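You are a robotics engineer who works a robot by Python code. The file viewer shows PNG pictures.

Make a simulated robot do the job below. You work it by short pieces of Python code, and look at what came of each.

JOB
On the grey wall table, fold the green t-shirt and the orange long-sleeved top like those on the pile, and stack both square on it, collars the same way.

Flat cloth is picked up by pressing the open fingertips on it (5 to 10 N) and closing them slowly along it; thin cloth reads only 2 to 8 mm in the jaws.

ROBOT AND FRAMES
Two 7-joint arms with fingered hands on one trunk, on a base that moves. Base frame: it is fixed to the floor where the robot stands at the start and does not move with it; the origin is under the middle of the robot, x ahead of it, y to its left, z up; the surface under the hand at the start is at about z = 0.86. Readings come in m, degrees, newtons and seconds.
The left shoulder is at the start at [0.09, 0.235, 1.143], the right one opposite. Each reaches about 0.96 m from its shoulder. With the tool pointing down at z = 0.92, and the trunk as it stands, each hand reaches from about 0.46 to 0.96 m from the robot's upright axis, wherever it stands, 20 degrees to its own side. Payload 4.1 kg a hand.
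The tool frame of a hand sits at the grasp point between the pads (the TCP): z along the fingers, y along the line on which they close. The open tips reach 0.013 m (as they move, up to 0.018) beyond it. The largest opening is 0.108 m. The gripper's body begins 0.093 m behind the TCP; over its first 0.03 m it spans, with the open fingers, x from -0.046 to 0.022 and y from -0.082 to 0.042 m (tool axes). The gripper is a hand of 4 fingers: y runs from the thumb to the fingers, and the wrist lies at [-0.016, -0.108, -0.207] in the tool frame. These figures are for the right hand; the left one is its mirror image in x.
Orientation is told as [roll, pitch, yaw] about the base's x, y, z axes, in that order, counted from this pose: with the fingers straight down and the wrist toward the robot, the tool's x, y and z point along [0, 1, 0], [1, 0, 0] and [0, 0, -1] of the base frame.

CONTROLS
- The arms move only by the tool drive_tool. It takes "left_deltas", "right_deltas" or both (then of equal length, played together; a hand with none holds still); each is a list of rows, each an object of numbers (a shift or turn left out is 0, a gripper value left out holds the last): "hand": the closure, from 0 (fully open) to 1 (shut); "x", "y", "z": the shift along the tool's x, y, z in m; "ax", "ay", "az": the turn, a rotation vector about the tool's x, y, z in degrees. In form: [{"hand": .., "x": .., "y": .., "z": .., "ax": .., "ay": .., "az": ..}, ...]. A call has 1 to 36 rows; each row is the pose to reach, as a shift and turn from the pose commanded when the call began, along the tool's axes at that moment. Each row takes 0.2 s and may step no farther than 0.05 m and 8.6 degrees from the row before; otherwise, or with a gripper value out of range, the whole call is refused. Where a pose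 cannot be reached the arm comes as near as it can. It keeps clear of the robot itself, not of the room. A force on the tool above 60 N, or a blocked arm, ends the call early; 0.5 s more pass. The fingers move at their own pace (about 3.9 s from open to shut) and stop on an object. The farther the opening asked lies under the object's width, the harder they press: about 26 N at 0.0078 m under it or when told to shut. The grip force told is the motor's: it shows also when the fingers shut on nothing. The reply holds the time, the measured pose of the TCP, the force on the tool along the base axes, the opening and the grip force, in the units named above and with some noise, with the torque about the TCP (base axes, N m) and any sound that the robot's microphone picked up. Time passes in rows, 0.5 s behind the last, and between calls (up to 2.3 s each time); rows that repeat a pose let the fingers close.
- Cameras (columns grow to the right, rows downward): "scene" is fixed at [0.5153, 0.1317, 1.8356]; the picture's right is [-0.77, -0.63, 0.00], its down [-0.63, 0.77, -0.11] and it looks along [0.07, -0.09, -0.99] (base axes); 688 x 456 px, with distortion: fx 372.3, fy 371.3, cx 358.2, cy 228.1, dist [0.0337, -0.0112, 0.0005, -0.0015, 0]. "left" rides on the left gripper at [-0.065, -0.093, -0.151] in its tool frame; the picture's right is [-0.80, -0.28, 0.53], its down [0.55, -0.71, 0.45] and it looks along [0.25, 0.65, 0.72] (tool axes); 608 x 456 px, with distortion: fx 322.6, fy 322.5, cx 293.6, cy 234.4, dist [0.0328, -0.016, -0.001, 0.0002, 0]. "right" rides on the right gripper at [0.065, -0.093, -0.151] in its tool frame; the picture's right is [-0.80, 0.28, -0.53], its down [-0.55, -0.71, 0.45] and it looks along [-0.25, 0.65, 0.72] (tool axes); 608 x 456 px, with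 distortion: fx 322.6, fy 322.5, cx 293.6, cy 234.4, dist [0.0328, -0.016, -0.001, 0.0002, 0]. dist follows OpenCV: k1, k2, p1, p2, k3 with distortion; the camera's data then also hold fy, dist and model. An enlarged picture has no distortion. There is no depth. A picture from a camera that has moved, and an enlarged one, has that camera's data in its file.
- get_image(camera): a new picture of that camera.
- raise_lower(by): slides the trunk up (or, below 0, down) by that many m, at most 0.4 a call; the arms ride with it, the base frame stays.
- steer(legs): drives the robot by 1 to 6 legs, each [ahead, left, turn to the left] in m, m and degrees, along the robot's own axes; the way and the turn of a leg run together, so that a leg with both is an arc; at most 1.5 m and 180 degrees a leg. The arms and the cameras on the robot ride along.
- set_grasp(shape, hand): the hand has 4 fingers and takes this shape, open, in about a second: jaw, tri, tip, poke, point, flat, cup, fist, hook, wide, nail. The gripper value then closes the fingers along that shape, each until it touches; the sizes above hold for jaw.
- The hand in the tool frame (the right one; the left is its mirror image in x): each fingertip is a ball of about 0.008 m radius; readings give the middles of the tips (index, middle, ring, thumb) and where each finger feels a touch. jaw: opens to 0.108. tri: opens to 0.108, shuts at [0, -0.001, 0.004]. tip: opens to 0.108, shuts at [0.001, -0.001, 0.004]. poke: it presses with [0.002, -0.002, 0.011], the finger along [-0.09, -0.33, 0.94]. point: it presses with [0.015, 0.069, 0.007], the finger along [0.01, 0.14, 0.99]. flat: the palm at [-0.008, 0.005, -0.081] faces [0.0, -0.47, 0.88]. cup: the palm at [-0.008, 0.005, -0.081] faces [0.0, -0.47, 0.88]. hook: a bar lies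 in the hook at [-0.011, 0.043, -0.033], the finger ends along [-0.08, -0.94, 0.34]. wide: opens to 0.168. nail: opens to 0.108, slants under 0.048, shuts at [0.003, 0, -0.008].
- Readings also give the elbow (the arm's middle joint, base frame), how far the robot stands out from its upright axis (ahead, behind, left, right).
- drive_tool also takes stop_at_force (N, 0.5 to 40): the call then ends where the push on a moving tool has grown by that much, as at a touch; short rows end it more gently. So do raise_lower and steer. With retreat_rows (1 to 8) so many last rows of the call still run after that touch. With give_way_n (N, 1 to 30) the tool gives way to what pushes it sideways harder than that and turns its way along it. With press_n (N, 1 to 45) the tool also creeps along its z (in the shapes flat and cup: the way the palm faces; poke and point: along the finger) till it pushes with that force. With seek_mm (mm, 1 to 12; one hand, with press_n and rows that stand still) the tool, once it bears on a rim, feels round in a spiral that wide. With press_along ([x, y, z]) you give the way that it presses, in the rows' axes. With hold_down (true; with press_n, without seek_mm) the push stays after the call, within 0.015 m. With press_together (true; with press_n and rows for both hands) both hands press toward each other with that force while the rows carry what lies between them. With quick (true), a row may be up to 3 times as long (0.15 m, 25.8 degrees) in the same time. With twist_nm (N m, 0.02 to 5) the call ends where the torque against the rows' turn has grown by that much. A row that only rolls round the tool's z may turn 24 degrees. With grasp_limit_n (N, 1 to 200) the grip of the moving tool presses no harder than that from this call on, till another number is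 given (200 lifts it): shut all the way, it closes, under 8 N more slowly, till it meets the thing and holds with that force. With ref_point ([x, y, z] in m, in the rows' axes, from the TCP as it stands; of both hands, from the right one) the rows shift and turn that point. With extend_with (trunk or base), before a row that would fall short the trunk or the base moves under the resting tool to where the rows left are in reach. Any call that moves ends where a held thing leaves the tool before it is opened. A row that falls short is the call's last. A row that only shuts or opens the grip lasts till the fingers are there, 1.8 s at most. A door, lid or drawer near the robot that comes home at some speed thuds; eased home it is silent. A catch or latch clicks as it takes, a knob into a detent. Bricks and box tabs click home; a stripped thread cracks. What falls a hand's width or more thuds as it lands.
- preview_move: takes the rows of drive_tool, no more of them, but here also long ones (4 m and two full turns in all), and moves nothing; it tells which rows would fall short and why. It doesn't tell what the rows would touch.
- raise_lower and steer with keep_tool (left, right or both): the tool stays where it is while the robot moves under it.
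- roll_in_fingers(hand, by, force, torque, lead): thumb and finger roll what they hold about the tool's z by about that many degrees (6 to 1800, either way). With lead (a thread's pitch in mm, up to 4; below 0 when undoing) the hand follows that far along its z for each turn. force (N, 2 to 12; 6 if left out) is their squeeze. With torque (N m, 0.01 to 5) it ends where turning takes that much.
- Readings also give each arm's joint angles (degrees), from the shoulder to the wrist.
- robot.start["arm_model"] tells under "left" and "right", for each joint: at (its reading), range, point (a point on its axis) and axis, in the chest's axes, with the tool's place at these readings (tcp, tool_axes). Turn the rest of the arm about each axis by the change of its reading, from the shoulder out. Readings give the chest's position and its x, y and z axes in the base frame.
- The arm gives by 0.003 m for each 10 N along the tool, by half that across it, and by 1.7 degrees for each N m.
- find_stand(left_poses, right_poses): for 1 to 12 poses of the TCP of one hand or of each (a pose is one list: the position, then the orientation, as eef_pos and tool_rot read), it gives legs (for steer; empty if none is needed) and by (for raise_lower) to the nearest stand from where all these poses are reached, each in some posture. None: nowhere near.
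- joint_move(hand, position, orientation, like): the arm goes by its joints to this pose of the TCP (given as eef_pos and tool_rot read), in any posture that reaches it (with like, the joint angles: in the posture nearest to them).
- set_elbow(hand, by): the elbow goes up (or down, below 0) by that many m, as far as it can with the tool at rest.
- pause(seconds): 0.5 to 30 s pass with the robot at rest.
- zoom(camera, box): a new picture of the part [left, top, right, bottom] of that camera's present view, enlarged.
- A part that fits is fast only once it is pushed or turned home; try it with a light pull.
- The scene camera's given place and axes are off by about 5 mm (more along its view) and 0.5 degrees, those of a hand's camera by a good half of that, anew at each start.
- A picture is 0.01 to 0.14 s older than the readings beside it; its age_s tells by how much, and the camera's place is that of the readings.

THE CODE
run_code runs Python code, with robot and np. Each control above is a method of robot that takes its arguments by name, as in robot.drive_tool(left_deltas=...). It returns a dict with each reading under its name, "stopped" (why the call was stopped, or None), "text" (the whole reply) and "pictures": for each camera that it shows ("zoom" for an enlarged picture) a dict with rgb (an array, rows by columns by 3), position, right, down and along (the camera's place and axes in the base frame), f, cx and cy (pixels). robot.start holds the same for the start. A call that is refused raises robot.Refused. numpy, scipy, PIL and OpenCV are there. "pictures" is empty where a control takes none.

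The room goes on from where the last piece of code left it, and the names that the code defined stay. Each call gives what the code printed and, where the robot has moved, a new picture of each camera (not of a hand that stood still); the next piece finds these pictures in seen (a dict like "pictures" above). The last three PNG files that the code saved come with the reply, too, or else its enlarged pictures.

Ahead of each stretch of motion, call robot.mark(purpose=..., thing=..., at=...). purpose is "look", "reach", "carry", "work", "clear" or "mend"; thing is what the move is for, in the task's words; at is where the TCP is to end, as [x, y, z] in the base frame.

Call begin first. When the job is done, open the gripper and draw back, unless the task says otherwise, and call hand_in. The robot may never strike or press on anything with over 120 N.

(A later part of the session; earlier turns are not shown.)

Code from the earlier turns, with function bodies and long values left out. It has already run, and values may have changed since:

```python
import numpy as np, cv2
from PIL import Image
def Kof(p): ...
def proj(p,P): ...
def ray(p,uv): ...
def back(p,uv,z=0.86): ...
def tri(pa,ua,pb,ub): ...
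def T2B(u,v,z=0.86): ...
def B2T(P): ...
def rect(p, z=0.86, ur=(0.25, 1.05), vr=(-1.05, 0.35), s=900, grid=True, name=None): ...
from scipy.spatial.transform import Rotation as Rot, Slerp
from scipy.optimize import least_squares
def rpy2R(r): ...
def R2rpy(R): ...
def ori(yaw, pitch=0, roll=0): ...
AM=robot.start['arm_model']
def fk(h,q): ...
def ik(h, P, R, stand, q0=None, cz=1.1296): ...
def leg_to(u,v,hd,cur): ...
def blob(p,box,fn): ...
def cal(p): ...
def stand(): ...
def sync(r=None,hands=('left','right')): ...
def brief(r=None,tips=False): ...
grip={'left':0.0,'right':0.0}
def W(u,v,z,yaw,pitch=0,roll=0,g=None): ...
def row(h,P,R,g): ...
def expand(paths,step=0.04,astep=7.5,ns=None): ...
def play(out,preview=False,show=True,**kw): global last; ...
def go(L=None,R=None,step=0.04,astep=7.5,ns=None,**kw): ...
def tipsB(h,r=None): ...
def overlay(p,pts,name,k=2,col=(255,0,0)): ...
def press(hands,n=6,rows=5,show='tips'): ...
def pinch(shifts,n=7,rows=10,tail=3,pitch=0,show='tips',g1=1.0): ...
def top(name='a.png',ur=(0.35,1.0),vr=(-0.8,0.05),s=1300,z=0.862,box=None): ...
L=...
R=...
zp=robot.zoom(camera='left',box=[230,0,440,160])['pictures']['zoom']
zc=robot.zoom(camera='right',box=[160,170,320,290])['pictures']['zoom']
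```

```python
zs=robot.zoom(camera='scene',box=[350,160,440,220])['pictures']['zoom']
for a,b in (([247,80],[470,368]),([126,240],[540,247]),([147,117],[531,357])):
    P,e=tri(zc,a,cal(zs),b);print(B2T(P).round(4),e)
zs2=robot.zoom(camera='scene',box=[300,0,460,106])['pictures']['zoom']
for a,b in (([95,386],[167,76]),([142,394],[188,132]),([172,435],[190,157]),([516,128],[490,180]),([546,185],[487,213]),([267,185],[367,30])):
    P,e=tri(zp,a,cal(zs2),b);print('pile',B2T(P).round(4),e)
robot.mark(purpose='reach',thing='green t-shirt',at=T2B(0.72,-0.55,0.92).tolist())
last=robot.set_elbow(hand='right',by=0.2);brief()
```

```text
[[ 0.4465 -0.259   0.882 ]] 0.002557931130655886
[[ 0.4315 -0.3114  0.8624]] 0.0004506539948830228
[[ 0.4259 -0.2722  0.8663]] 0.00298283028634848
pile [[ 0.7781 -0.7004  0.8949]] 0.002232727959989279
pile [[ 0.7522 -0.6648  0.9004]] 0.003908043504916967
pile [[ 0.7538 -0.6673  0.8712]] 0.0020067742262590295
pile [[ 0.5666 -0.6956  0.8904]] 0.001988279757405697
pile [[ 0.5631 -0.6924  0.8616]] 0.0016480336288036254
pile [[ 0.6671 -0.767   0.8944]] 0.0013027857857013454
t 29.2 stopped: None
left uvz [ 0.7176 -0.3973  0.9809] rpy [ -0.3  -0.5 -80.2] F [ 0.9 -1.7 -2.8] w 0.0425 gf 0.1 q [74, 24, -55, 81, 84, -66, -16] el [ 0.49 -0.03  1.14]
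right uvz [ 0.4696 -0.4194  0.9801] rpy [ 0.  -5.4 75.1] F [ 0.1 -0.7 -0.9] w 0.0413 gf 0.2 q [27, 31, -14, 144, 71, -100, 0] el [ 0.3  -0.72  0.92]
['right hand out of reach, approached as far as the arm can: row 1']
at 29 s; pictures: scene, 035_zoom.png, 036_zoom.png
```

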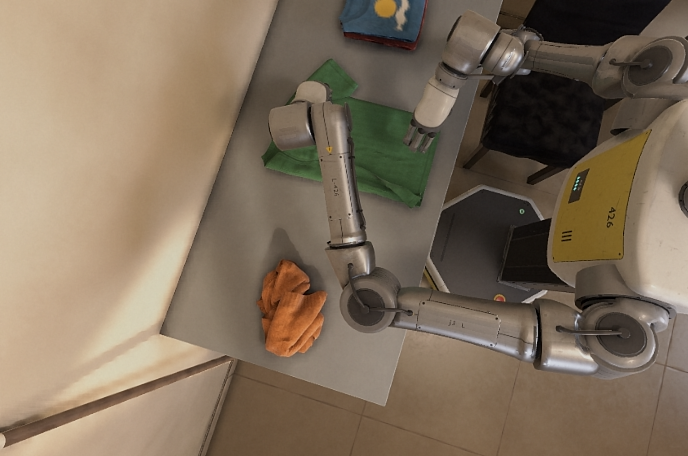

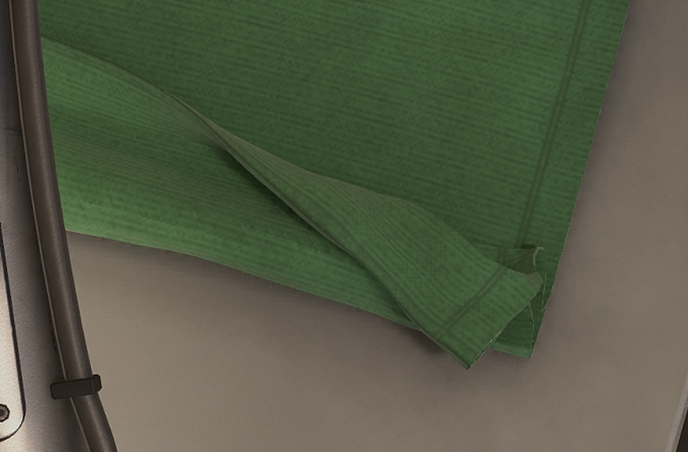

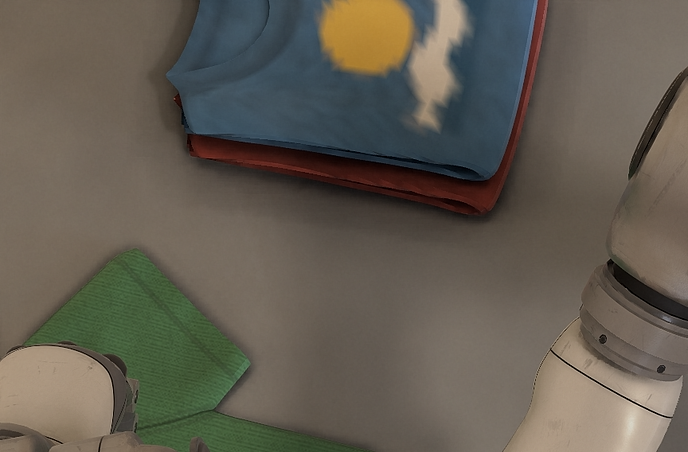

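```python
def chest(r=None):
    r=r or last
    return np.array(r['chest position']),np.array(r['chest axes']).T
def ikc(h,P,R,q0=None,elz=None):
    c,Rb=chest();Pc=Rb.T@(P-c);Rc=Rb.T@R
    rg=np.array(AM[h]['range']);q0=np.array(last[h+'_joint angles'] if q0 is None else q0,float)
    q0=np.clip(q0,rg[:,0]+1.1,rg[:,1]-1.1)
    def f(q):
        p,r,pts=fk(h,q)
        ex=0 if elz is None else ((Rb@pts[3]+c)[2]-elz)*2
        return np.r_[(p-Pc)*100,Rot.from_matrix(r@Rc.T).as_rotvec()*20,(q-q0)*0.0006,ex]
    s=least_squares(f,q0,bounds=(rg[:,0]+1,rg[:,1]-1),max_nfev=80)
    e=f(s.x);el=Rb@fk(h,s.x)[2][3]+c
    return s.x,np.linalg.norm(e[:3])/100,np.degrees(np.linalg.norm(e[3:6])/20),B2T(el)[0]
def jsim(h,qb):
    c,Rb=chest();qa=np.array(last[h+'_joint angles'])
    for t in np.linspace(0,1,9):
        p,r,pts=fk(h,qa+(qb-qa)*t)
        print(round(t,2),'tcp',B2T(Rb@p+c)[0].round(3),'el',B2T(Rb@pts[3]+c)[0].round(3),'wr',B2T(Rb@pts[5]+c)[0].round(2))
Pj=T2B(0.73,-0.555,0.95)
qb,e,er,el=ikc('right',Pj,ori(60),q0=[60,50,-55,90,80,-55,-10],elz=1.17);print(qb,e,el);jsim('right',qb)
def pred(out,every=2):
    for h in out:
        q=None
        for i in list(range(0,len(out[h])-1,every))+[len(out[h])-1]:
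            q,e,er,el=ikc(h,out[h][i][0],out[h][i][1],q0=q)
            print(h,i,B2T(out[h][i][0])[0].round(3),q.round(0),round(e,3),el.round(2))
sync(hands=('left',))
o=expand({'left':[W(0.56,-0.25,0.96,-88,5,g=0.9),W(0.462,-0.225,0.905,-90,10,g=0.9),W(0.462,-0.235,0.884,-90,10),W(0.462,-0.39,0.884,-90,10),W(0.452,-0.495,0.90,-88,2)]});pred(o)
```

```text
[ 63.05426526  60.80872712 -58.63751686  93.37570836  95.40092758
 -55.37722589 -19.70520136] 1.1880444231709205e-07 [ 0.38585649 -0.81730761  1.169538  ]
0.0 tcp [ 0.466 -0.419  0.982] el [ 0.303 -0.723  0.921] wr [ 0.45 -0.55  1.18]
0.12 tcp [ 0.488 -0.407  0.974] el [ 0.325 -0.737  0.948] wr [ 0.48 -0.53  1.17]
0.25 tcp [ 0.512 -0.401  0.963] el [ 0.345 -0.751  0.977] wr [ 0.52 -0.52  1.16]
0.38 tcp [ 0.539 -0.403  0.953] el [ 0.361 -0.764  1.008] wr [ 0.55 -0.52  1.16]
0.5 tcp [ 0.57  -0.414  0.943] el [ 0.373 -0.776  1.039] wr [ 0.58 -0.53  1.15]
0.62 tcp [ 0.606 -0.433  0.936] el [ 0.382 -0.787  1.072] wr [ 0.62 -0.54  1.14]
0.75 tcp [ 0.646 -0.463  0.934] el [ 0.387 -0.797  1.105] wr [ 0.64 -0.57  1.14]
0.88 tcp [ 0.687 -0.503  0.938] el [ 0.388 -0.808  1.138] wr [ 0.67 -0.61  1.15]
1.0 tcp [ 0.73  -0.555  0.95 ] el [ 0.386 -0.817  1.17 ] wr [ 0.69 -0.66  1.16]
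left 0 [ 0.691 -0.373  0.977] [ 71.  29. -54.  89.  84. -66. -15.] 0.0 [0.48 0.01 1.13]
left 2 [ 0.639 -0.324  0.97 ] [ 64.  38. -53. 104.  85. -65. -13.] 0.0 [0.45 0.07 1.11]
left 4 [ 0.586 -0.275  0.963] [ 57.  47. -50. 116.  87. -64. -14.] 0.0 [0.41 0.13 1.1 ]
left 6 [ 0.527 -0.242  0.942] [ 49.  54. -48. 127.  86. -60. -15.] 0.0 [0.37 0.18 1.08]
left 8 [ 0.462 -0.225  0.905] [ 38.  58. -48. 137.  81. -54. -16.] 0.0 [0.31 0.22 1.06]
left 10 [ 0.462 -0.274  0.884] [ 39.  50. -53. 134.  71. -56. -11.] 0.0 [0.33 0.18 1.02]
left 12 [ 0.462 -0.351  0.884] [ 43.  38. -57. 130.  62. -60.  -3.] 0.0 [0.37 0.11 0.99]
left 14 [ 0.459 -0.425  0.889] [ 48.  26. -61. 125.  56. -65.   5.] 0.0 [0.4  0.03 0.98]
left 16 [ 0.452 -0.495  0.9  ] [ 55.  15. -64. 117.  53. -72.  13.] 0.0 [ 0.43 -0.05  1.  ]
at 29 s; pictures: none, as the robot has not moved
```

```python
robot.mark(purpose='mend',thing='green t-shirt',at=T2B(0.460,-0.228,0.888).tolist())
go([W(0.58,-0.25,0.96,-88,5,g=0.85),W(0.475,-0.222,0.915,-90,8,g=0.92),W(0.460,-0.228,0.888,-90,10)],step=0.035)
robot.mark(purpose='reach',thing='green t-shirt',at=Pj.tolist())
last=robot.joint_move(hand='right',position=Pj.tolist(),orientation=R2rpy(ori(60)).tolist(),like=qb.tolist());brief(tips=True);sync(hands=('right',))
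robot.zoom(camera='left',box=[220,150,480,380]);
```

```text
t 32.4 stopped: None
left uvz [ 0.4598 -0.228   0.8885] rpy [  0.3  -9.6 -90. ] F [-0.6  1.2  0.7] w 0.0078 gf 0.1 q [37, 58, -50, 137, 77, -54, -16] el [0.31 0.21 1.05]
right uvz [ 0.4697 -0.418   0.98  ] rpy [ 0.  -5.4 75.1] F [ 0.6 -1.2 -0.3] w 0.0413 gf 0.0 q [27, 30, -14, 144, 71, -100, 0] el [ 0.3  -0.72  0.92]
["left joints allow a turn about the tool's z of: [220.0, -30.0]"]
t 34.3 stopped: None
left uvz [ 0.4597 -0.2284  0.8887] rpy [  0.3  -9.6 -90. ] F [-0.7  0.3  0.8] w 0.0078 gf 0.1 q [37, 58, -50, 137, 77, -54, -16] el [0.31 0.21 1.05]
   tips [[-0.0098, 0.0118, 0.004], [0.0099, 0.0125, 0.0041], [0.0278, 0.0131, -0.0001], [0.0001, -0.0122, 0.0025]] {}
right uvz [ 0.7299 -0.5531  0.9498] rpy [ 0.1  0.2 60. ] F [-0.2 -0.3 -0.8] w 0.0413 gf 0.0 q [62, 61, -56, 94, 94, -57, -19] el [ 0.38 -0.82  1.16]
   tips [[0.0088, 0.0291, 0.0033], [-0.0102, 0.03, 0.0039], [-0.0272, 0.0301, 0.001], [-0.0021, -0.0291, 0.0038]] {}
at 34 s; pictures: scene, right, left, 041_zoom.png
```

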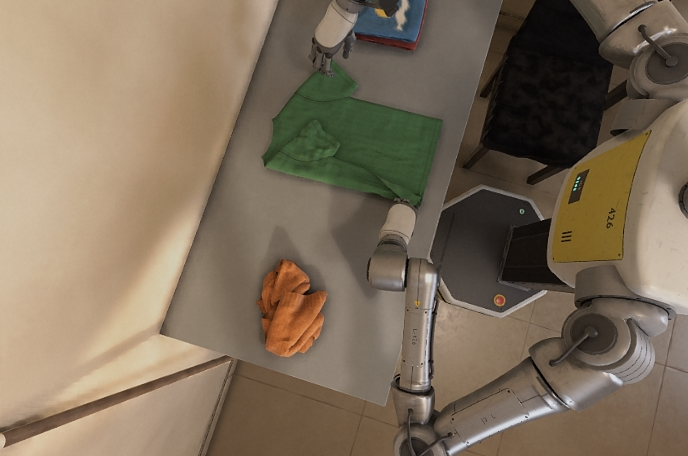

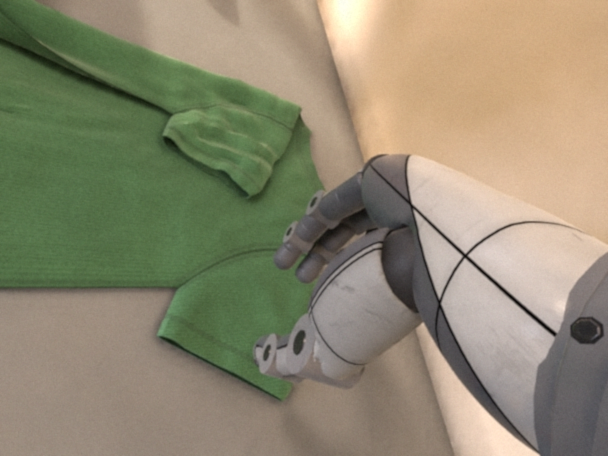

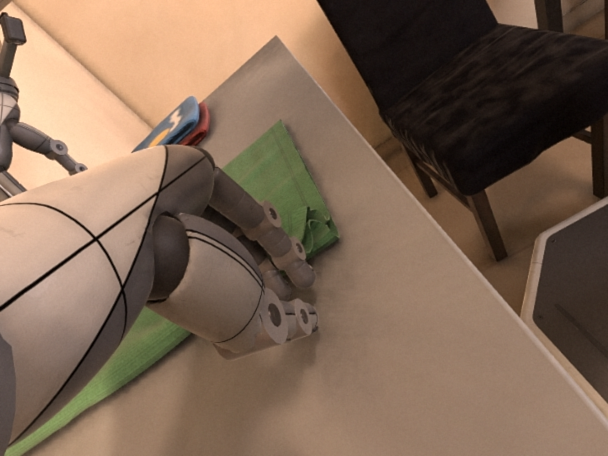

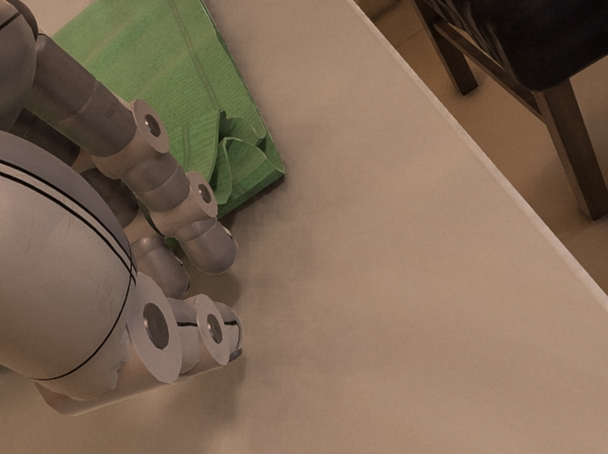

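```python
robot.mark(purpose='mend',thing='green t-shirt',at=T2B(0.455,-0.40,0.895).tolist())
go([W(0.456,-0.240,0.881,-90,4),W(0.454,-0.31,0.883,-90,4),W(0.454,-0.375,0.882,-90,4),W(0.452,-0.42,0.905,-90,4,g=0.85),W(0.452,-0.495,0.905,-88,2,g=0.72)],step=0.015)
top();
```

```text
t 39.4 stopped: None
left uvz [ 0.4516 -0.4951  0.9039] rpy [  0.3  -1.5 -88.1] F [1.2 0.5 0.6] w 0.0294 gf 0.0 q [57, 16, -66, 118, 53, -71, 15] el [ 0.44 -0.05  1.01]
right uvz [ 0.7302 -0.5546  0.9496] rpy [ 0.   0.1 60. ] F [ 0.2 -1.  -1.1] w 0.0413 gf 0.1 q [62, 61, -56, 95, 94, -57, -19] el [ 0.38 -0.82  1.16]
["left joints allow a turn about the tool's z of: [200.0, -80.0]"]
at 39 s; pictures: scene, left, a.png
```

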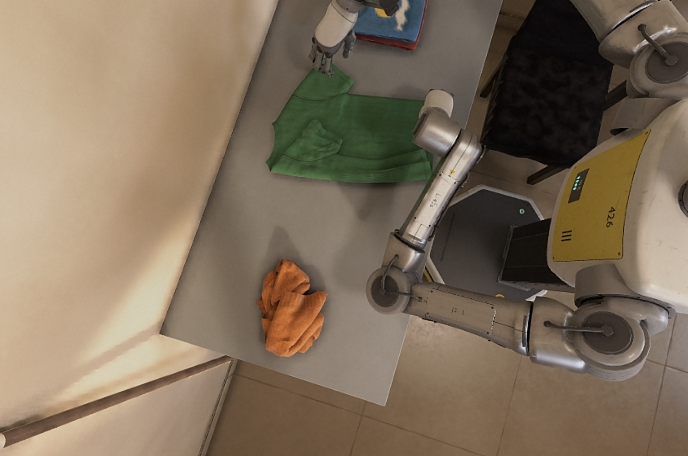

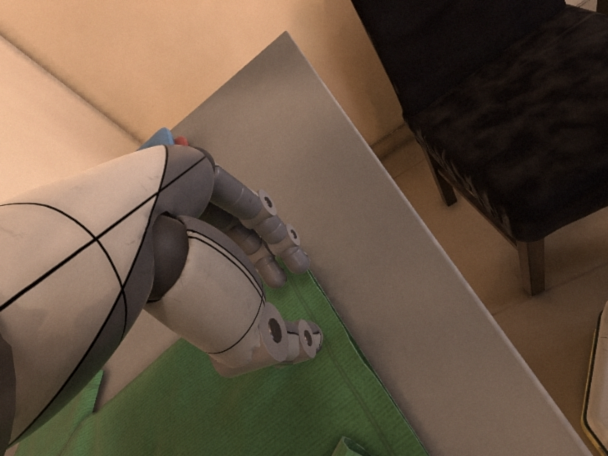

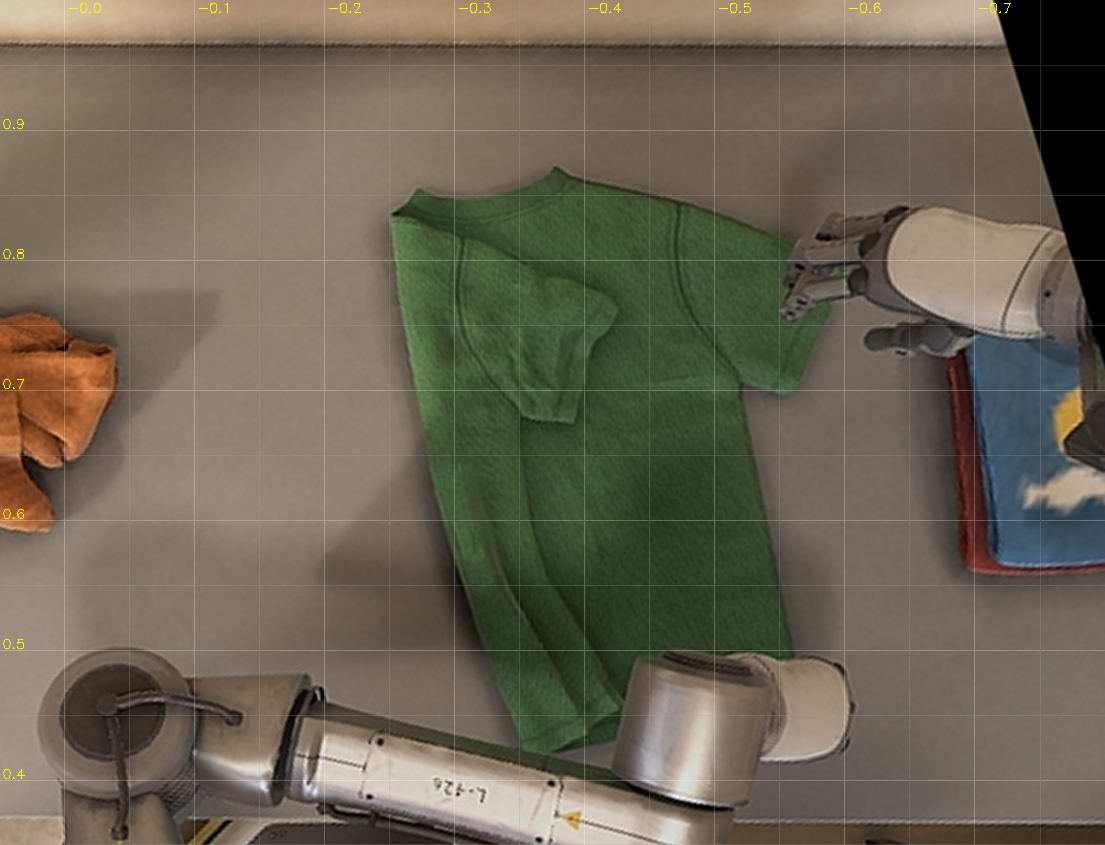

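```python
pr=robot.get_image(camera='right')['pictures']['right']
Image.fromarray(pr['rgb']).resize((1216,912),Image.BICUBIC).save('b.png')
robot.zoom(camera='scene',box=[340,110,460,200])
z=robot.zoom(camera='scene',box=[350,120,450,195])['pictures']['zoom'];Image.fromarray(z['rgb']).save('c.png')
rect(seen['left'],z=0.862,ur=(0.35,0.75),vr=(-0.7,-0.3),s=1800,name='a.png');
```

```text
at 39 s; pictures: b.png, c.png, a.png
```

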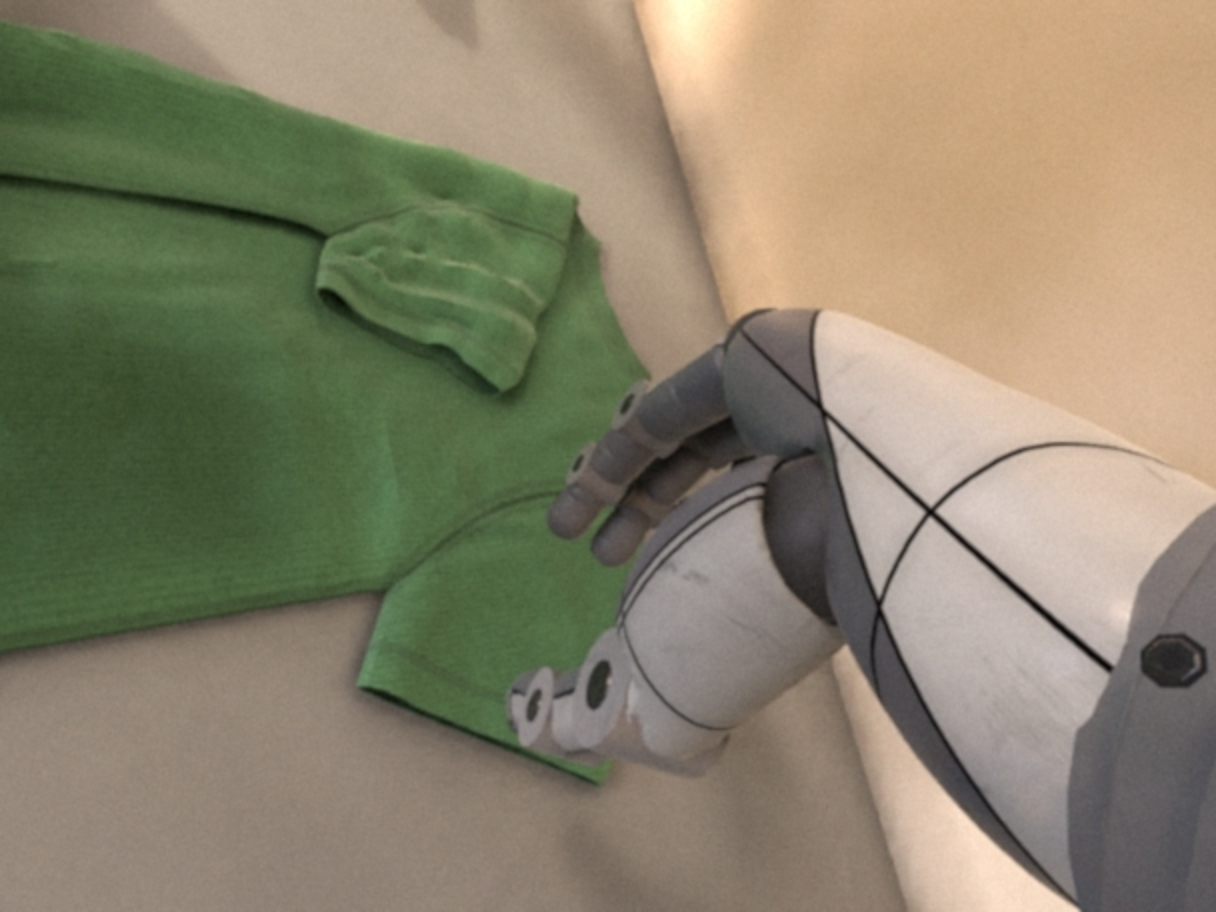

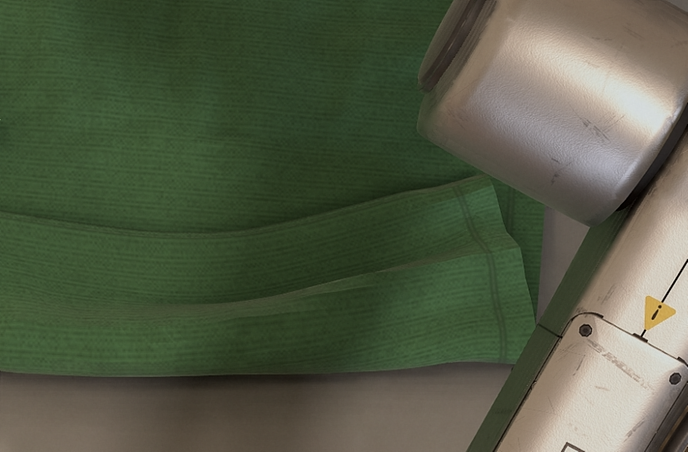

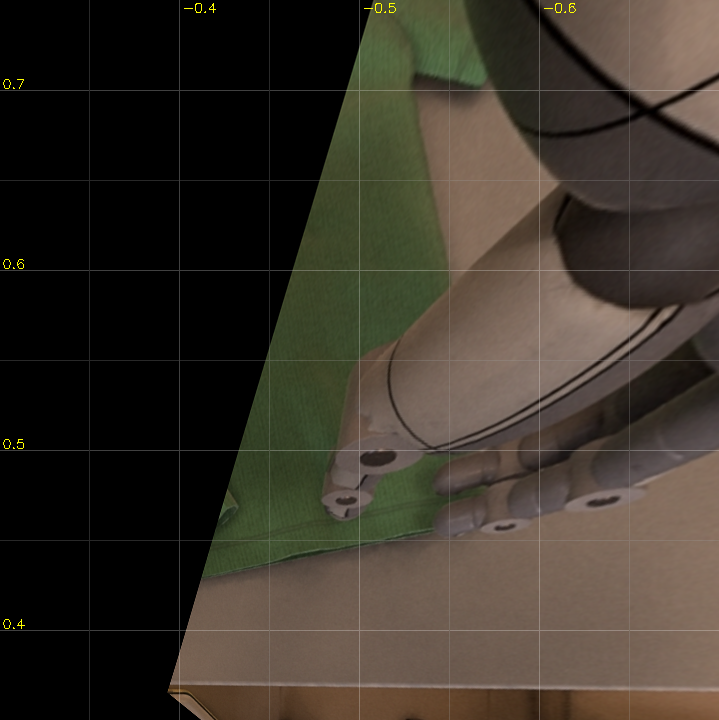

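```python
c=B2T(back(pr,[[179,343],[300,391.5],[192,295],[0,326]],0.862));print(c.round(4))
cb,ct=c[0,:2],c[1,:2];d=(ct-cb)/np.linalg.norm(ct-cb);n_in=np.array([-d[1],d[0]])
yawR=np.degrees(np.arctan2(n_in[1],n_in[0]));gR=cb+0.55*(ct-cb)+n_in*(0.003+0.022);print(d,n_in,yawR,gR)
L=[W(0.478,-0.5515,0.888,-79.6,2,g=0.79)];R=[W(gR[0],gR[1],0.888,yawR,2,g=0.73)]
sync()
robot.mark(purpose='reach',thing='green t-shirt',at=R[-1][0].tolist())
go(L,R,step=0.015,show='tips')
def landing(h,z=0.862,box=(170,170,450,400)):
    p=robot.zoom(camera=h,box=list(box))['pictures']['zoom']
    t=tipsB(h);t2=t.copy();t2[:,2]=z
    im=p['rgb'].copy()
    for q in proj(p,t): cv2.circle(im,(int(q[0]),int(q[1])),3,(0,0,255),-1)
    for q in proj(p,t2): cv2.circle(im,(int(q[0]),int(q[1])),3,(255,0,0),-1)
    Image.fromarray(im).save(h+'.png');print(h,B2T(t).round(3).tolist());return p
zl=landing('left');zr=landing('right')
```

```text
[[ 0.6918 -0.5599  0.862 ]
 [ 0.7858 -0.6026  0.862 ]
 [ 0.7012 -0.5253  0.862 ]
 [ 0.5959 -0.5449  0.862 ]]
[ 0.9104254 -0.4136733] [0.4136733 0.9104254] 65.56420463827166 [ 0.75385254 -0.5606464 ]
t 41.0 stopped: None
left uvz [ 0.478  -0.5509  0.8881] rpy [ -0.1  -2.3 -79.6] F [ 0.7 -0.6 -0.4] w 0.024 gf 0.1 q [57, 8, -67, 107, 45, -70, 20] el [ 0.43 -0.1   1.  ]
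   tips [[-0.0084, 0.019, 0.0037], [0.0096, 0.0194, 0.004], [0.027, 0.0188, 0.0001], [0.0011, -0.02, 0.0028]] {}
right uvz [ 0.7532 -0.5598  0.8883] rpy [ 0.1 -2.2 65.2] F [ 0.  -1.7 -0.5] w 0.0293 gf 0.0 q [58, 54, -55, 83, 98, -56, -35] el [ 0.4  -0.79  1.12]
   tips [[0.0077, 0.0214, 0.0036], [-0.0101, 0.023, 0.004], [-0.028, 0.0235, 0.0007], [0.0, -0.0184, 0.0021]] {}
["left joints allow a turn about the tool's z of: [110.0, -70.0]", "right joints allow a turn about the tool's z of: [210.0, -60.0]"]
left [[0.473, -0.571, 0.885], [0.491, -0.568, 0.885], [0.508, -0.565, 0.889], [0.476, -0.531, 0.884]]
right [[0.755, -0.537, 0.886], [0.772, -0.543, 0.885], [0.789, -0.55, 0.888], [0.746, -0.576, 0.885]]
at 41 s; pictures: scene, right, left, left.png, right.png
```

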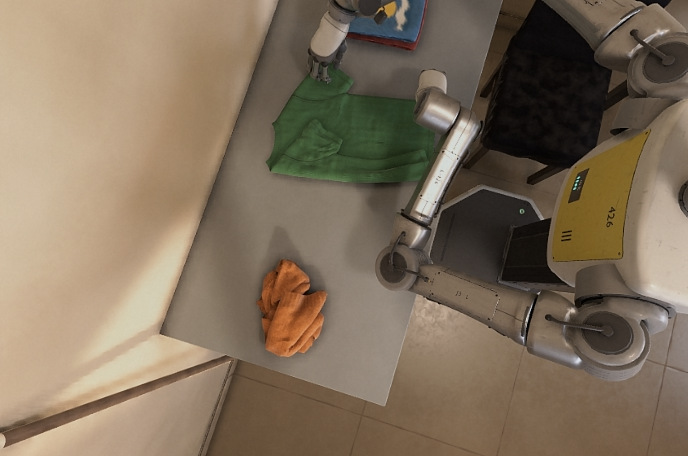

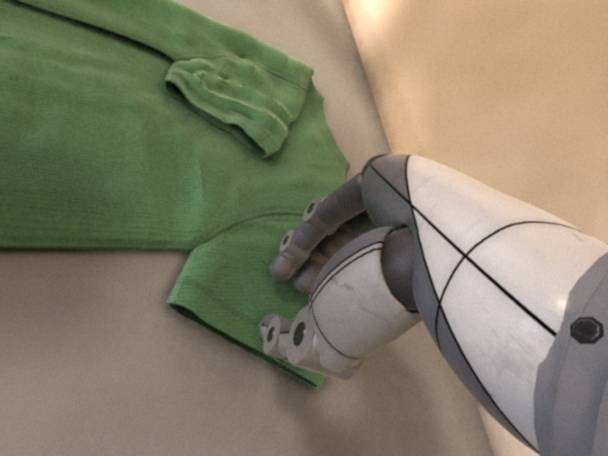

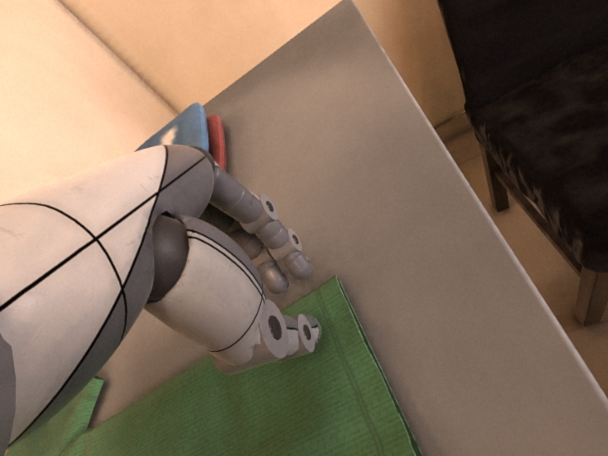

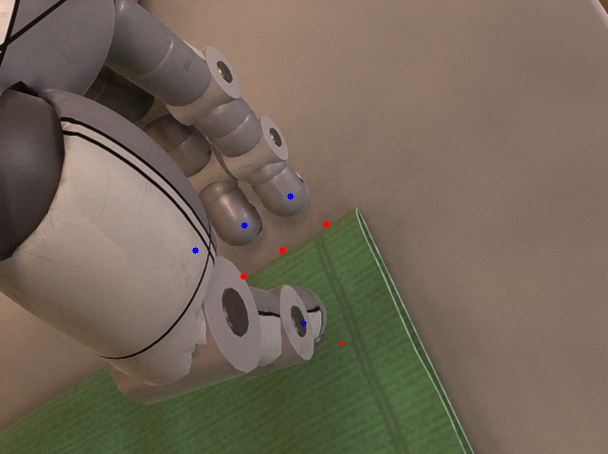

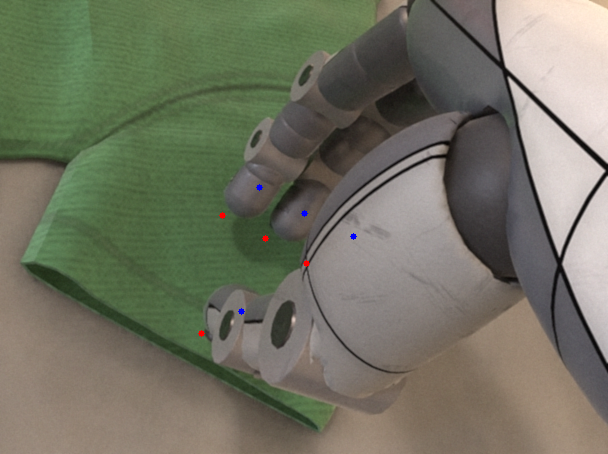

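```python
robot.mark(purpose='reach',thing='green t-shirt',at=T2B(0.758,-0.549,0.873).tolist())
last=robot.set_elbow(hand='left',by=0.10)
go([W(0.477,-0.5505,0.876,-79.6,2)],[W(0.752,-0.563,0.876,65.5,2)],step=0.007,show=False)
press(('left','right'),6,4,show=True)
pinch({'left':-0.016,'right':0.014},rows=8,tail=3)
robot.zoom(camera='left',box=[200,180,460,400]);robot.zoom(camera='right',box=[150,200,400,400]);
```

```text
t 45.0 stopped: None
left uvz [ 0.4769 -0.5505  0.875 ] rpy [ -0.1  -2.1 -79.6] F [ 0.4 -0.3  8.5] w 0.0216 gf 0.0 q [70, 14, -81, 107, 48, -54, 34] el [ 0.47 -0.09  1.08]
right uvz [ 0.7522 -0.5629  0.8741] rpy [-0.  -2.2 65.7] F [ 1.1 -1.4  6.3] w 0.0285 gf 0.0 q [57, 54, -54, 81, 98, -56, -37] el [ 0.39 -0.79  1.12]
["left joints allow a turn about the tool's z of: [110.0, -90.0]", "right joints allow a turn about the tool's z of: [210.0, -60.0]"]
t 48.0 stopped: stopped in row 11 (left hand): the held thing left the tool; the commanded pose is now the measured one
left uvz [ 0.4756 -0.5358  0.8743] rpy [ -0.2  -2.8 -79.6] F [-0.5 -1.5  2.6] w 0.0 gf 0.1 q [69, 16, -81, 110, 47, -54, 34] el [ 0.47 -0.07  1.08]
   tips [[-0.0087, 0.0076, 0.0052], [0.0101, 0.0049, 0.0048], [0.0272, 0.0002, 0.0009], [-0.0019, -0.0034, 0.0028]] {}
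right uvz [ 0.7595 -0.5498  0.8742] rpy [ 0.2 -2.6 65.8] F [ 0.4 -0.7  1.3] w 0.003 gf 25.6 q [58, 52, -54, 80, 98, -56, -37] el [ 0.4  -0.78  1.12]
   tips [[0.0086, 0.0107, 0.0047], [-0.0114, 0.0077, 0.004], [-0.0266, 0.0036, 0.001], [0.0019, -0.0026, 0.001]] {}
["left joints allow a turn about the tool's z of: [130.0, -140.0]", "right joints allow a turn about the tool's z of: [200.0, -50.0]", 'stopped in row 11 (left hand): the held thing left the tool; the commanded pose is now the measured one']
at 48 s; pictures: scene, right, left, 057_zoom.png, 058_zoom.png
```

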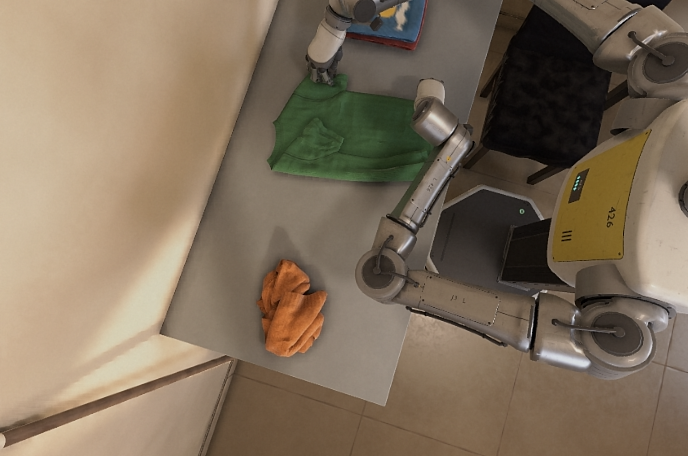

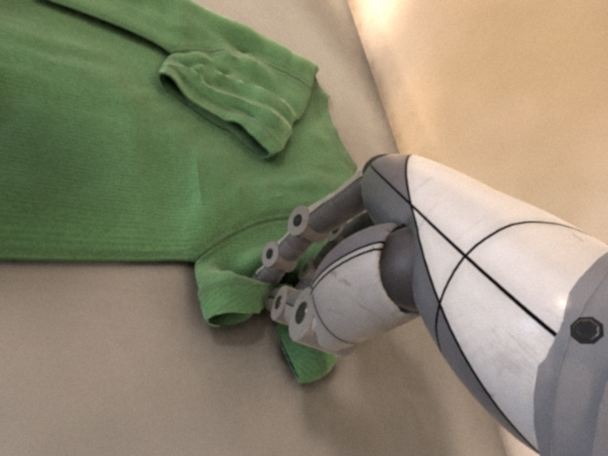

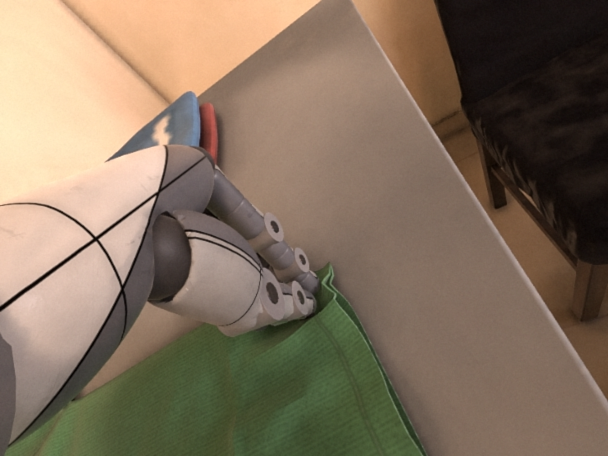

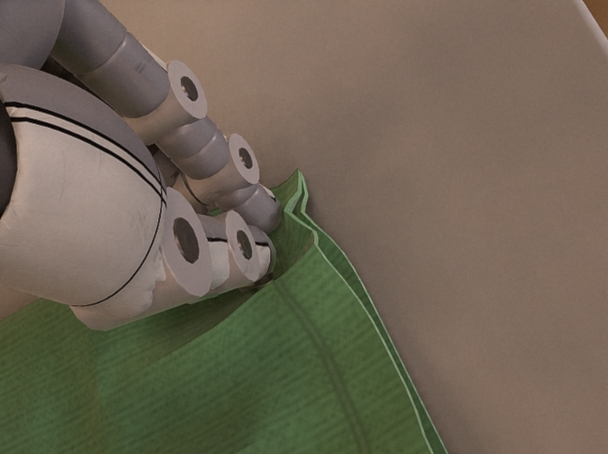

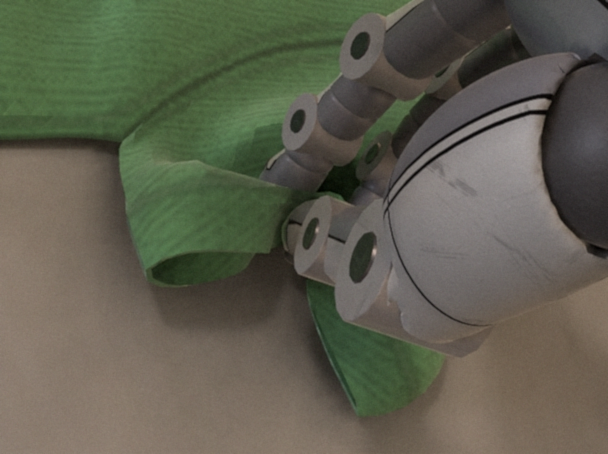

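```python
grip['left']=1.0;grip['right']=1.0
robot.mark(purpose='mend',thing='green t-shirt',at=T2B(0.477,-0.543,0.888).tolist())
go([W(0.4756,-0.536,0.886,-79.6,2,g=0.95),W(0.477,-0.543,0.888,-79.6,2,g=0.715)],ns=[2,5],show='tips')
zl=landing('left')
```

```text
t 50.1 stopped: None
left uvz [ 0.4763 -0.5426  0.886 ] rpy [  0.1  -2.  -79.6] F [ 1.  -0.2 -2.5] w 0.0279 gf 0.1 q [71, 15, -81, 109, 48, -55, 34] el [ 0.48 -0.08  1.08]
   tips [[-0.0081, 0.022, 0.0034], [0.0095, 0.0237, 0.0034], [0.027, 0.0225, -0.0002], [0.0011, -0.0222, 0.0028]] {}
right uvz [ 0.7589 -0.55    0.8747] rpy [ 0.2 -2.6 65.8] F [-0.6 -0.9  3.6] w 0.0 gf 26.6 q [58, 52, -54, 80, 98, -56, -37] el [ 0.4  -0.78  1.12]
   tips [[0.0093, 0.0108, 0.0055], [-0.0114, 0.0076, 0.0043], [-0.0276, 0.0017, 0.0012], [0.0024, -0.0021, 0.0001]] {}
["left joints allow a turn about the tool's z of: [120.0, -130.0]"]
left [[0.472, -0.566, 0.883], [0.49, -0.564, 0.883], [0.507, -0.56, 0.887], [0.473, -0.521, 0.882]]
at 50 s; pictures: scene, left, left.png
```

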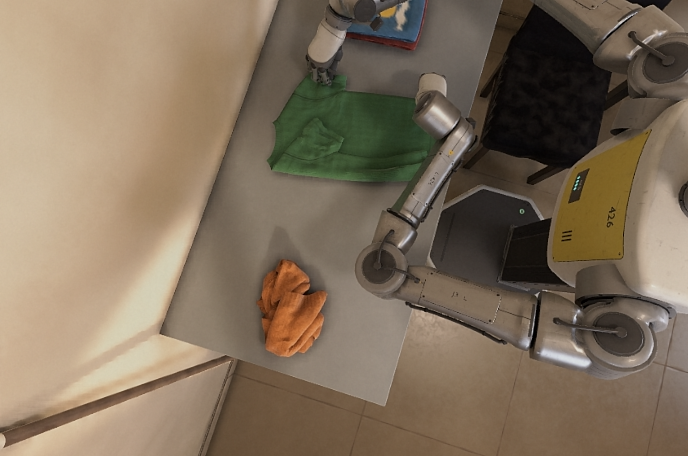

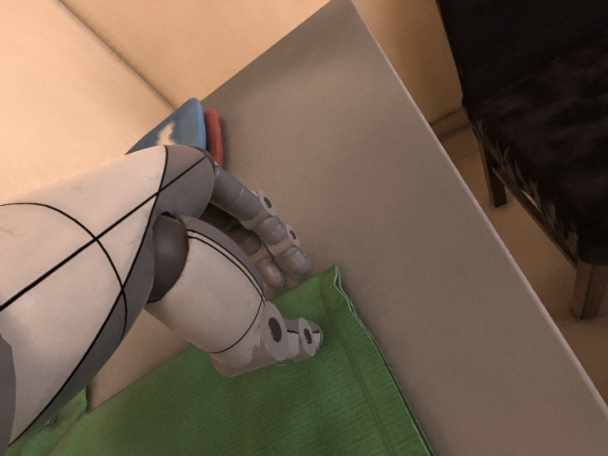

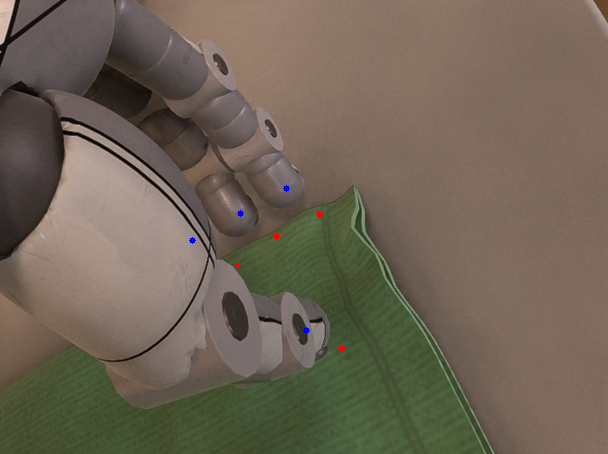

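```python
robot.mark(purpose='mend',thing='green t-shirt',at=T2B(0.473,-0.520,0.873).tolist())
go([W(0.4755,-0.539,0.876,-79.6,2,g=0.68)],ns=[3],show=False)
press(('left',),7,4,show='tips')
pinch({'left':-0.021},n=8,rows=10,tail=3)
robot.zoom(camera='left',box=[200,180,460,400]);top();
```

```text
t 52.5 stopped: None
left uvz [ 0.475  -0.5392  0.8739] rpy [  0.2  -1.8 -79.6] F [ 0.9 -0.6  5.5] w 0.0362 gf 0.1 q [70, 15, -82, 109, 47, -55, 34] el [ 0.47 -0.08  1.08]
   tips [[-0.0081, 0.0251, 0.0041], [0.0091, 0.0249, 0.0037], [0.0265, 0.0251, -0.001], [0.0014, -0.0245, 0.0028]] {}
right uvz [ 0.7588 -0.5499  0.8747] rpy [ 0.2 -2.6 65.8] F [-0.5 -0.9  3.7] w 0.0 gf 25.6 q [58, 52, -54, 80, 98, -56, -37] el [ 0.4  -0.78  1.12]
   tips [[0.0093, 0.0108, 0.0055], [-0.0114, 0.0076, 0.0043], [-0.0276, 0.0017, 0.0012], [0.0024, -0.0021, 0.0001]] {}
["left joints allow a turn about the tool's z of: [120.0, -130.0]"]
t 55.6 stopped: None
left uvz [ 0.4707 -0.5191  0.8727] rpy [  0.1  -2.3 -79.6] F [-1.4 -1.   9. ] w 0.0022 gf 25.9 q [68, 18, -82, 113, 46, -55, 34] el [ 0.47 -0.06  1.07]
   tips [[-0.0134, 0.0064, 0.0035], [0.0104, 0.0083, 0.0043], [0.0271, 0.0037, -0.0001], [-0.0022, -0.0009, 0.0002]] {}
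right uvz [ 0.7586 -0.55    0.8747] rpy [ 0.2 -2.6 65.8] F [ 0.1 -0.9  3.2] w 0.0 gf 26.1 q [58, 52, -54, 80, 98, -56, -37] el [ 0.4  -0.78  1.12]
   tips [[0.0093, 0.0108, 0.0055], [-0.0114, 0.0076, 0.0043], [-0.0276, 0.0017, 0.0012], [0.0024, -0.0021, 0.0001]] {}
["left joints allow a turn about the tool's z of: [140.0, -130.0]"]
at 56 s; pictures: scene, left, a.png
```

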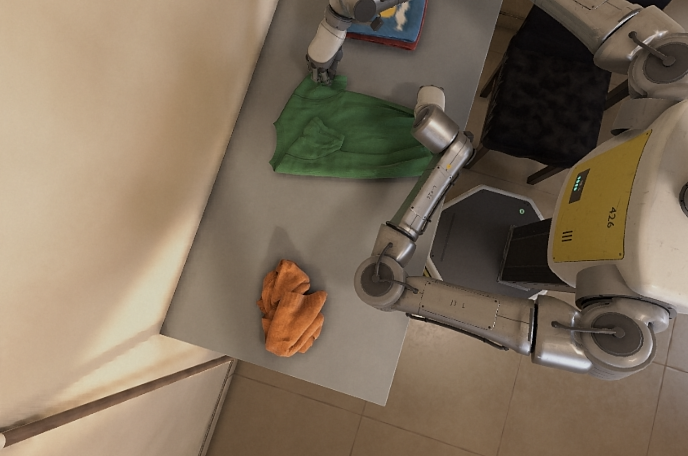

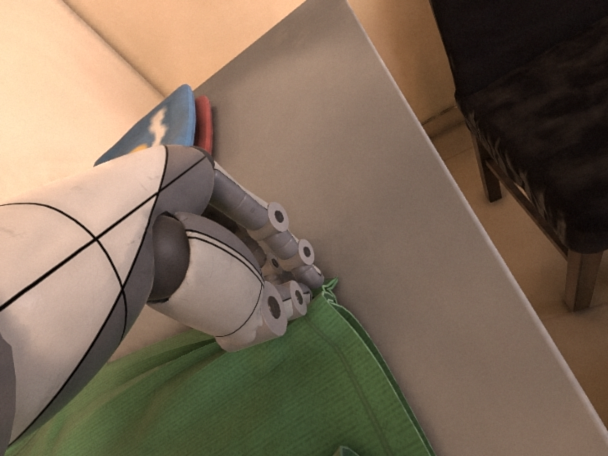

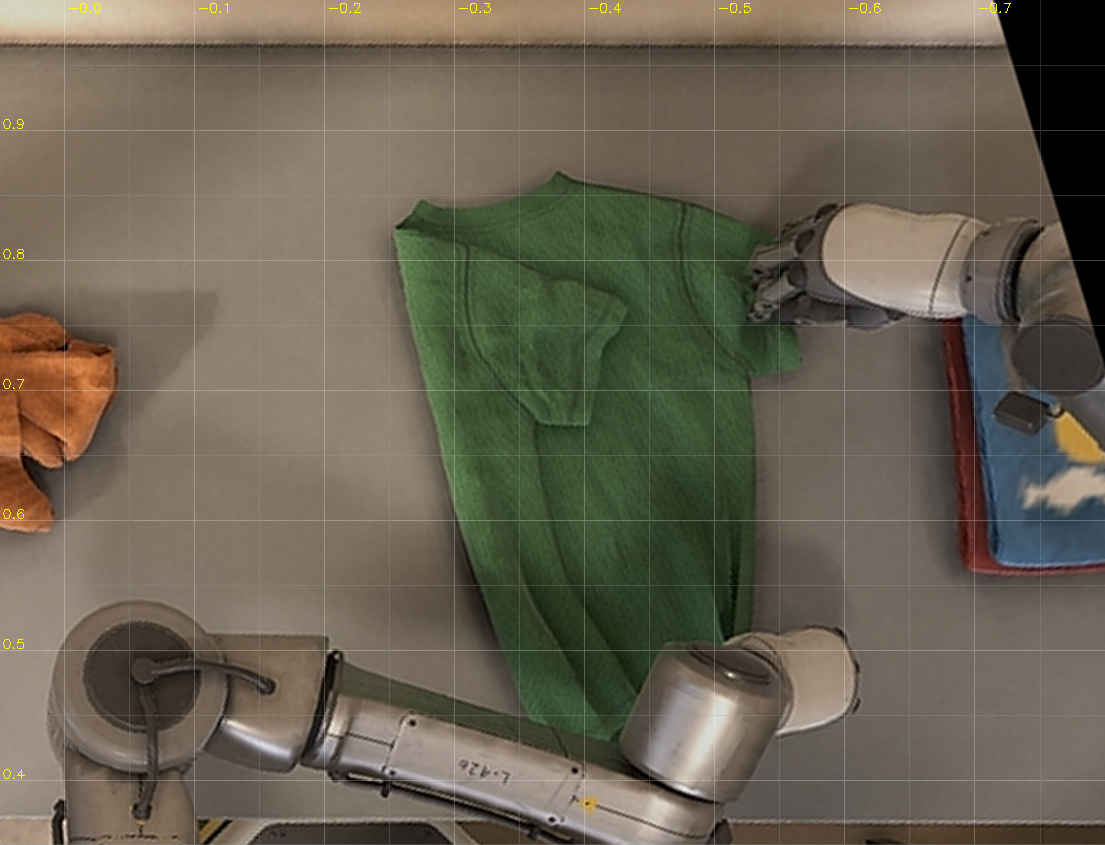

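```python
def frame(C,ang):
    a=np.array([np.cos(np.radians(ang)),np.sin(np.radians(ang))]);b=np.array([-a[1],a[0]])
    return (lambda s,t:np.array(C)+s*a+t*b),(lambda p:((np.array(p[:2])-C)@a,(np.array(p[:2])-C)@b))
F,Fi=frame((0.857,-0.3265),13)
sync();L=[];R=[]
for th in np.linspace(0,np.pi,15)[1:]:
    f=th/np.pi;c=(1-np.cos(th))/2;s_=np.sin(th)
    p=F(-0.146,-0.1956+0.204*c);R.append(W(p[0],p[1],0.876+0.088*s_+0.020*c,66+62*f,2-25*f))
    p=F(-0.4196,-0.1007+0.036*c);L.append(W(p[0],p[1],0.876+0.012*s_+0.021*c,-79.6+2*f,2+33*f))
o=expand({'left':L,'right':R});pred(o,4);play(o,preview=True)
robot.mark(purpose='work',thing='green t-shirt',at=R[-1][0].tolist())
play(o,show='tips');top();
```

```text
left 0 [ 0.471 -0.519  0.879] [ 67.  19. -81. 113.  45. -53.  34.] 0.0 [ 0.47 -0.05  1.07]
left 4 [ 0.469 -0.509  0.893] [ 60.  23. -78. 118.  36. -48.  34.] 0.0 [ 0.45 -0.01  1.04]
left 8 [ 0.465 -0.494  0.902] [ 52.  26. -76. 121.  28. -42.  33.] 0.0 [0.42 0.02 1.  ]
left 12 [ 0.463 -0.484  0.899] [ 43.  28. -73. 121.  21. -33.  30.] 0.0 [0.37 0.05 0.96]
left 13 [ 0.463 -0.484  0.897] [ 41.  28. -72. 121.  19. -30.  29.] 0.0 [0.36 0.05 0.95]
right 0 [ 0.758 -0.547  0.896] [ 61.  51. -55.  77. 100. -62. -41.] 0.0 [ 0.41 -0.77  1.13]
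right 4 [ 0.746 -0.494  0.961] [ 71.  46. -57.  76. 102. -76. -48.] 0.0 [ 0.45 -0.73  1.17]
right 8 [ 0.726 -0.407  0.97 ] [ 77.  36. -61.  75. 101. -83. -54.] 0.0 [ 0.48 -0.66  1.18]
right 12 [ 0.713 -0.354  0.915] [ 78.  27. -67.  73.  95. -84. -65.] 0.0 [ 0.49 -0.6   1.16]
right 13 [ 0.713 -0.351  0.896] [ 77.  26. -69.  72.  93. -84. -69.] 0.0 [ 0.49 -0.6   1.15]
14 rows; every row is in reach
left fingertips at the last pose, as now bent (base frame): [[0.606, -0.284, 0.893], [0.626, -0.272, 0.895], [0.637, -0.258, 0.896], [0.61, -0.271, 0.893]]
right fingertips at the last pose, as now bent (base frame): [[0.782, -0.057, 0.883], [0.794, -0.04, 0.886], [0.806, -0.028, 0.892], [0.794, -0.056, 0.893]]
t 59.7 stopped: None
left uvz [ 0.4631 -0.4839  0.8931] rpy [ -0.2 -34.4 -77.6] F [-0.7  1.3  0.8] w 0.0 gf 25.9 q [41, 28, -73, 121, 18, -30, 30] el [0.37 0.05 0.95]
   tips [[-0.0106, 0.0071, 0.0053], [0.0089, 0.008, 0.0045], [0.0265, 0.0003, 0.0007], [-0.0029, 0.0028, -0.0003]] {}
right uvz [ 0.7133 -0.3518  0.8938] rpy [  0.3  23.3 127.8] F [-0.1  0.   0.5] w 0.0 gf 26.5 q [77, 26, -68, 74, 92, -84, -67] el [ 0.49 -0.6   1.15]
   tips [[0.0093, 0.0108, 0.0055], [-0.0108, 0.0067, 0.0039], [-0.0276, 0.0017, 0.0012], [0.0018, -0.0009, 0.0009]] {}
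["left joints allow a turn about the tool's z of: [140.0, -70.0]", "right joints allow a turn about the tool's z of: [100.0, -110.0]"]
at 60 s; pictures: scene, right, left, a.png
```

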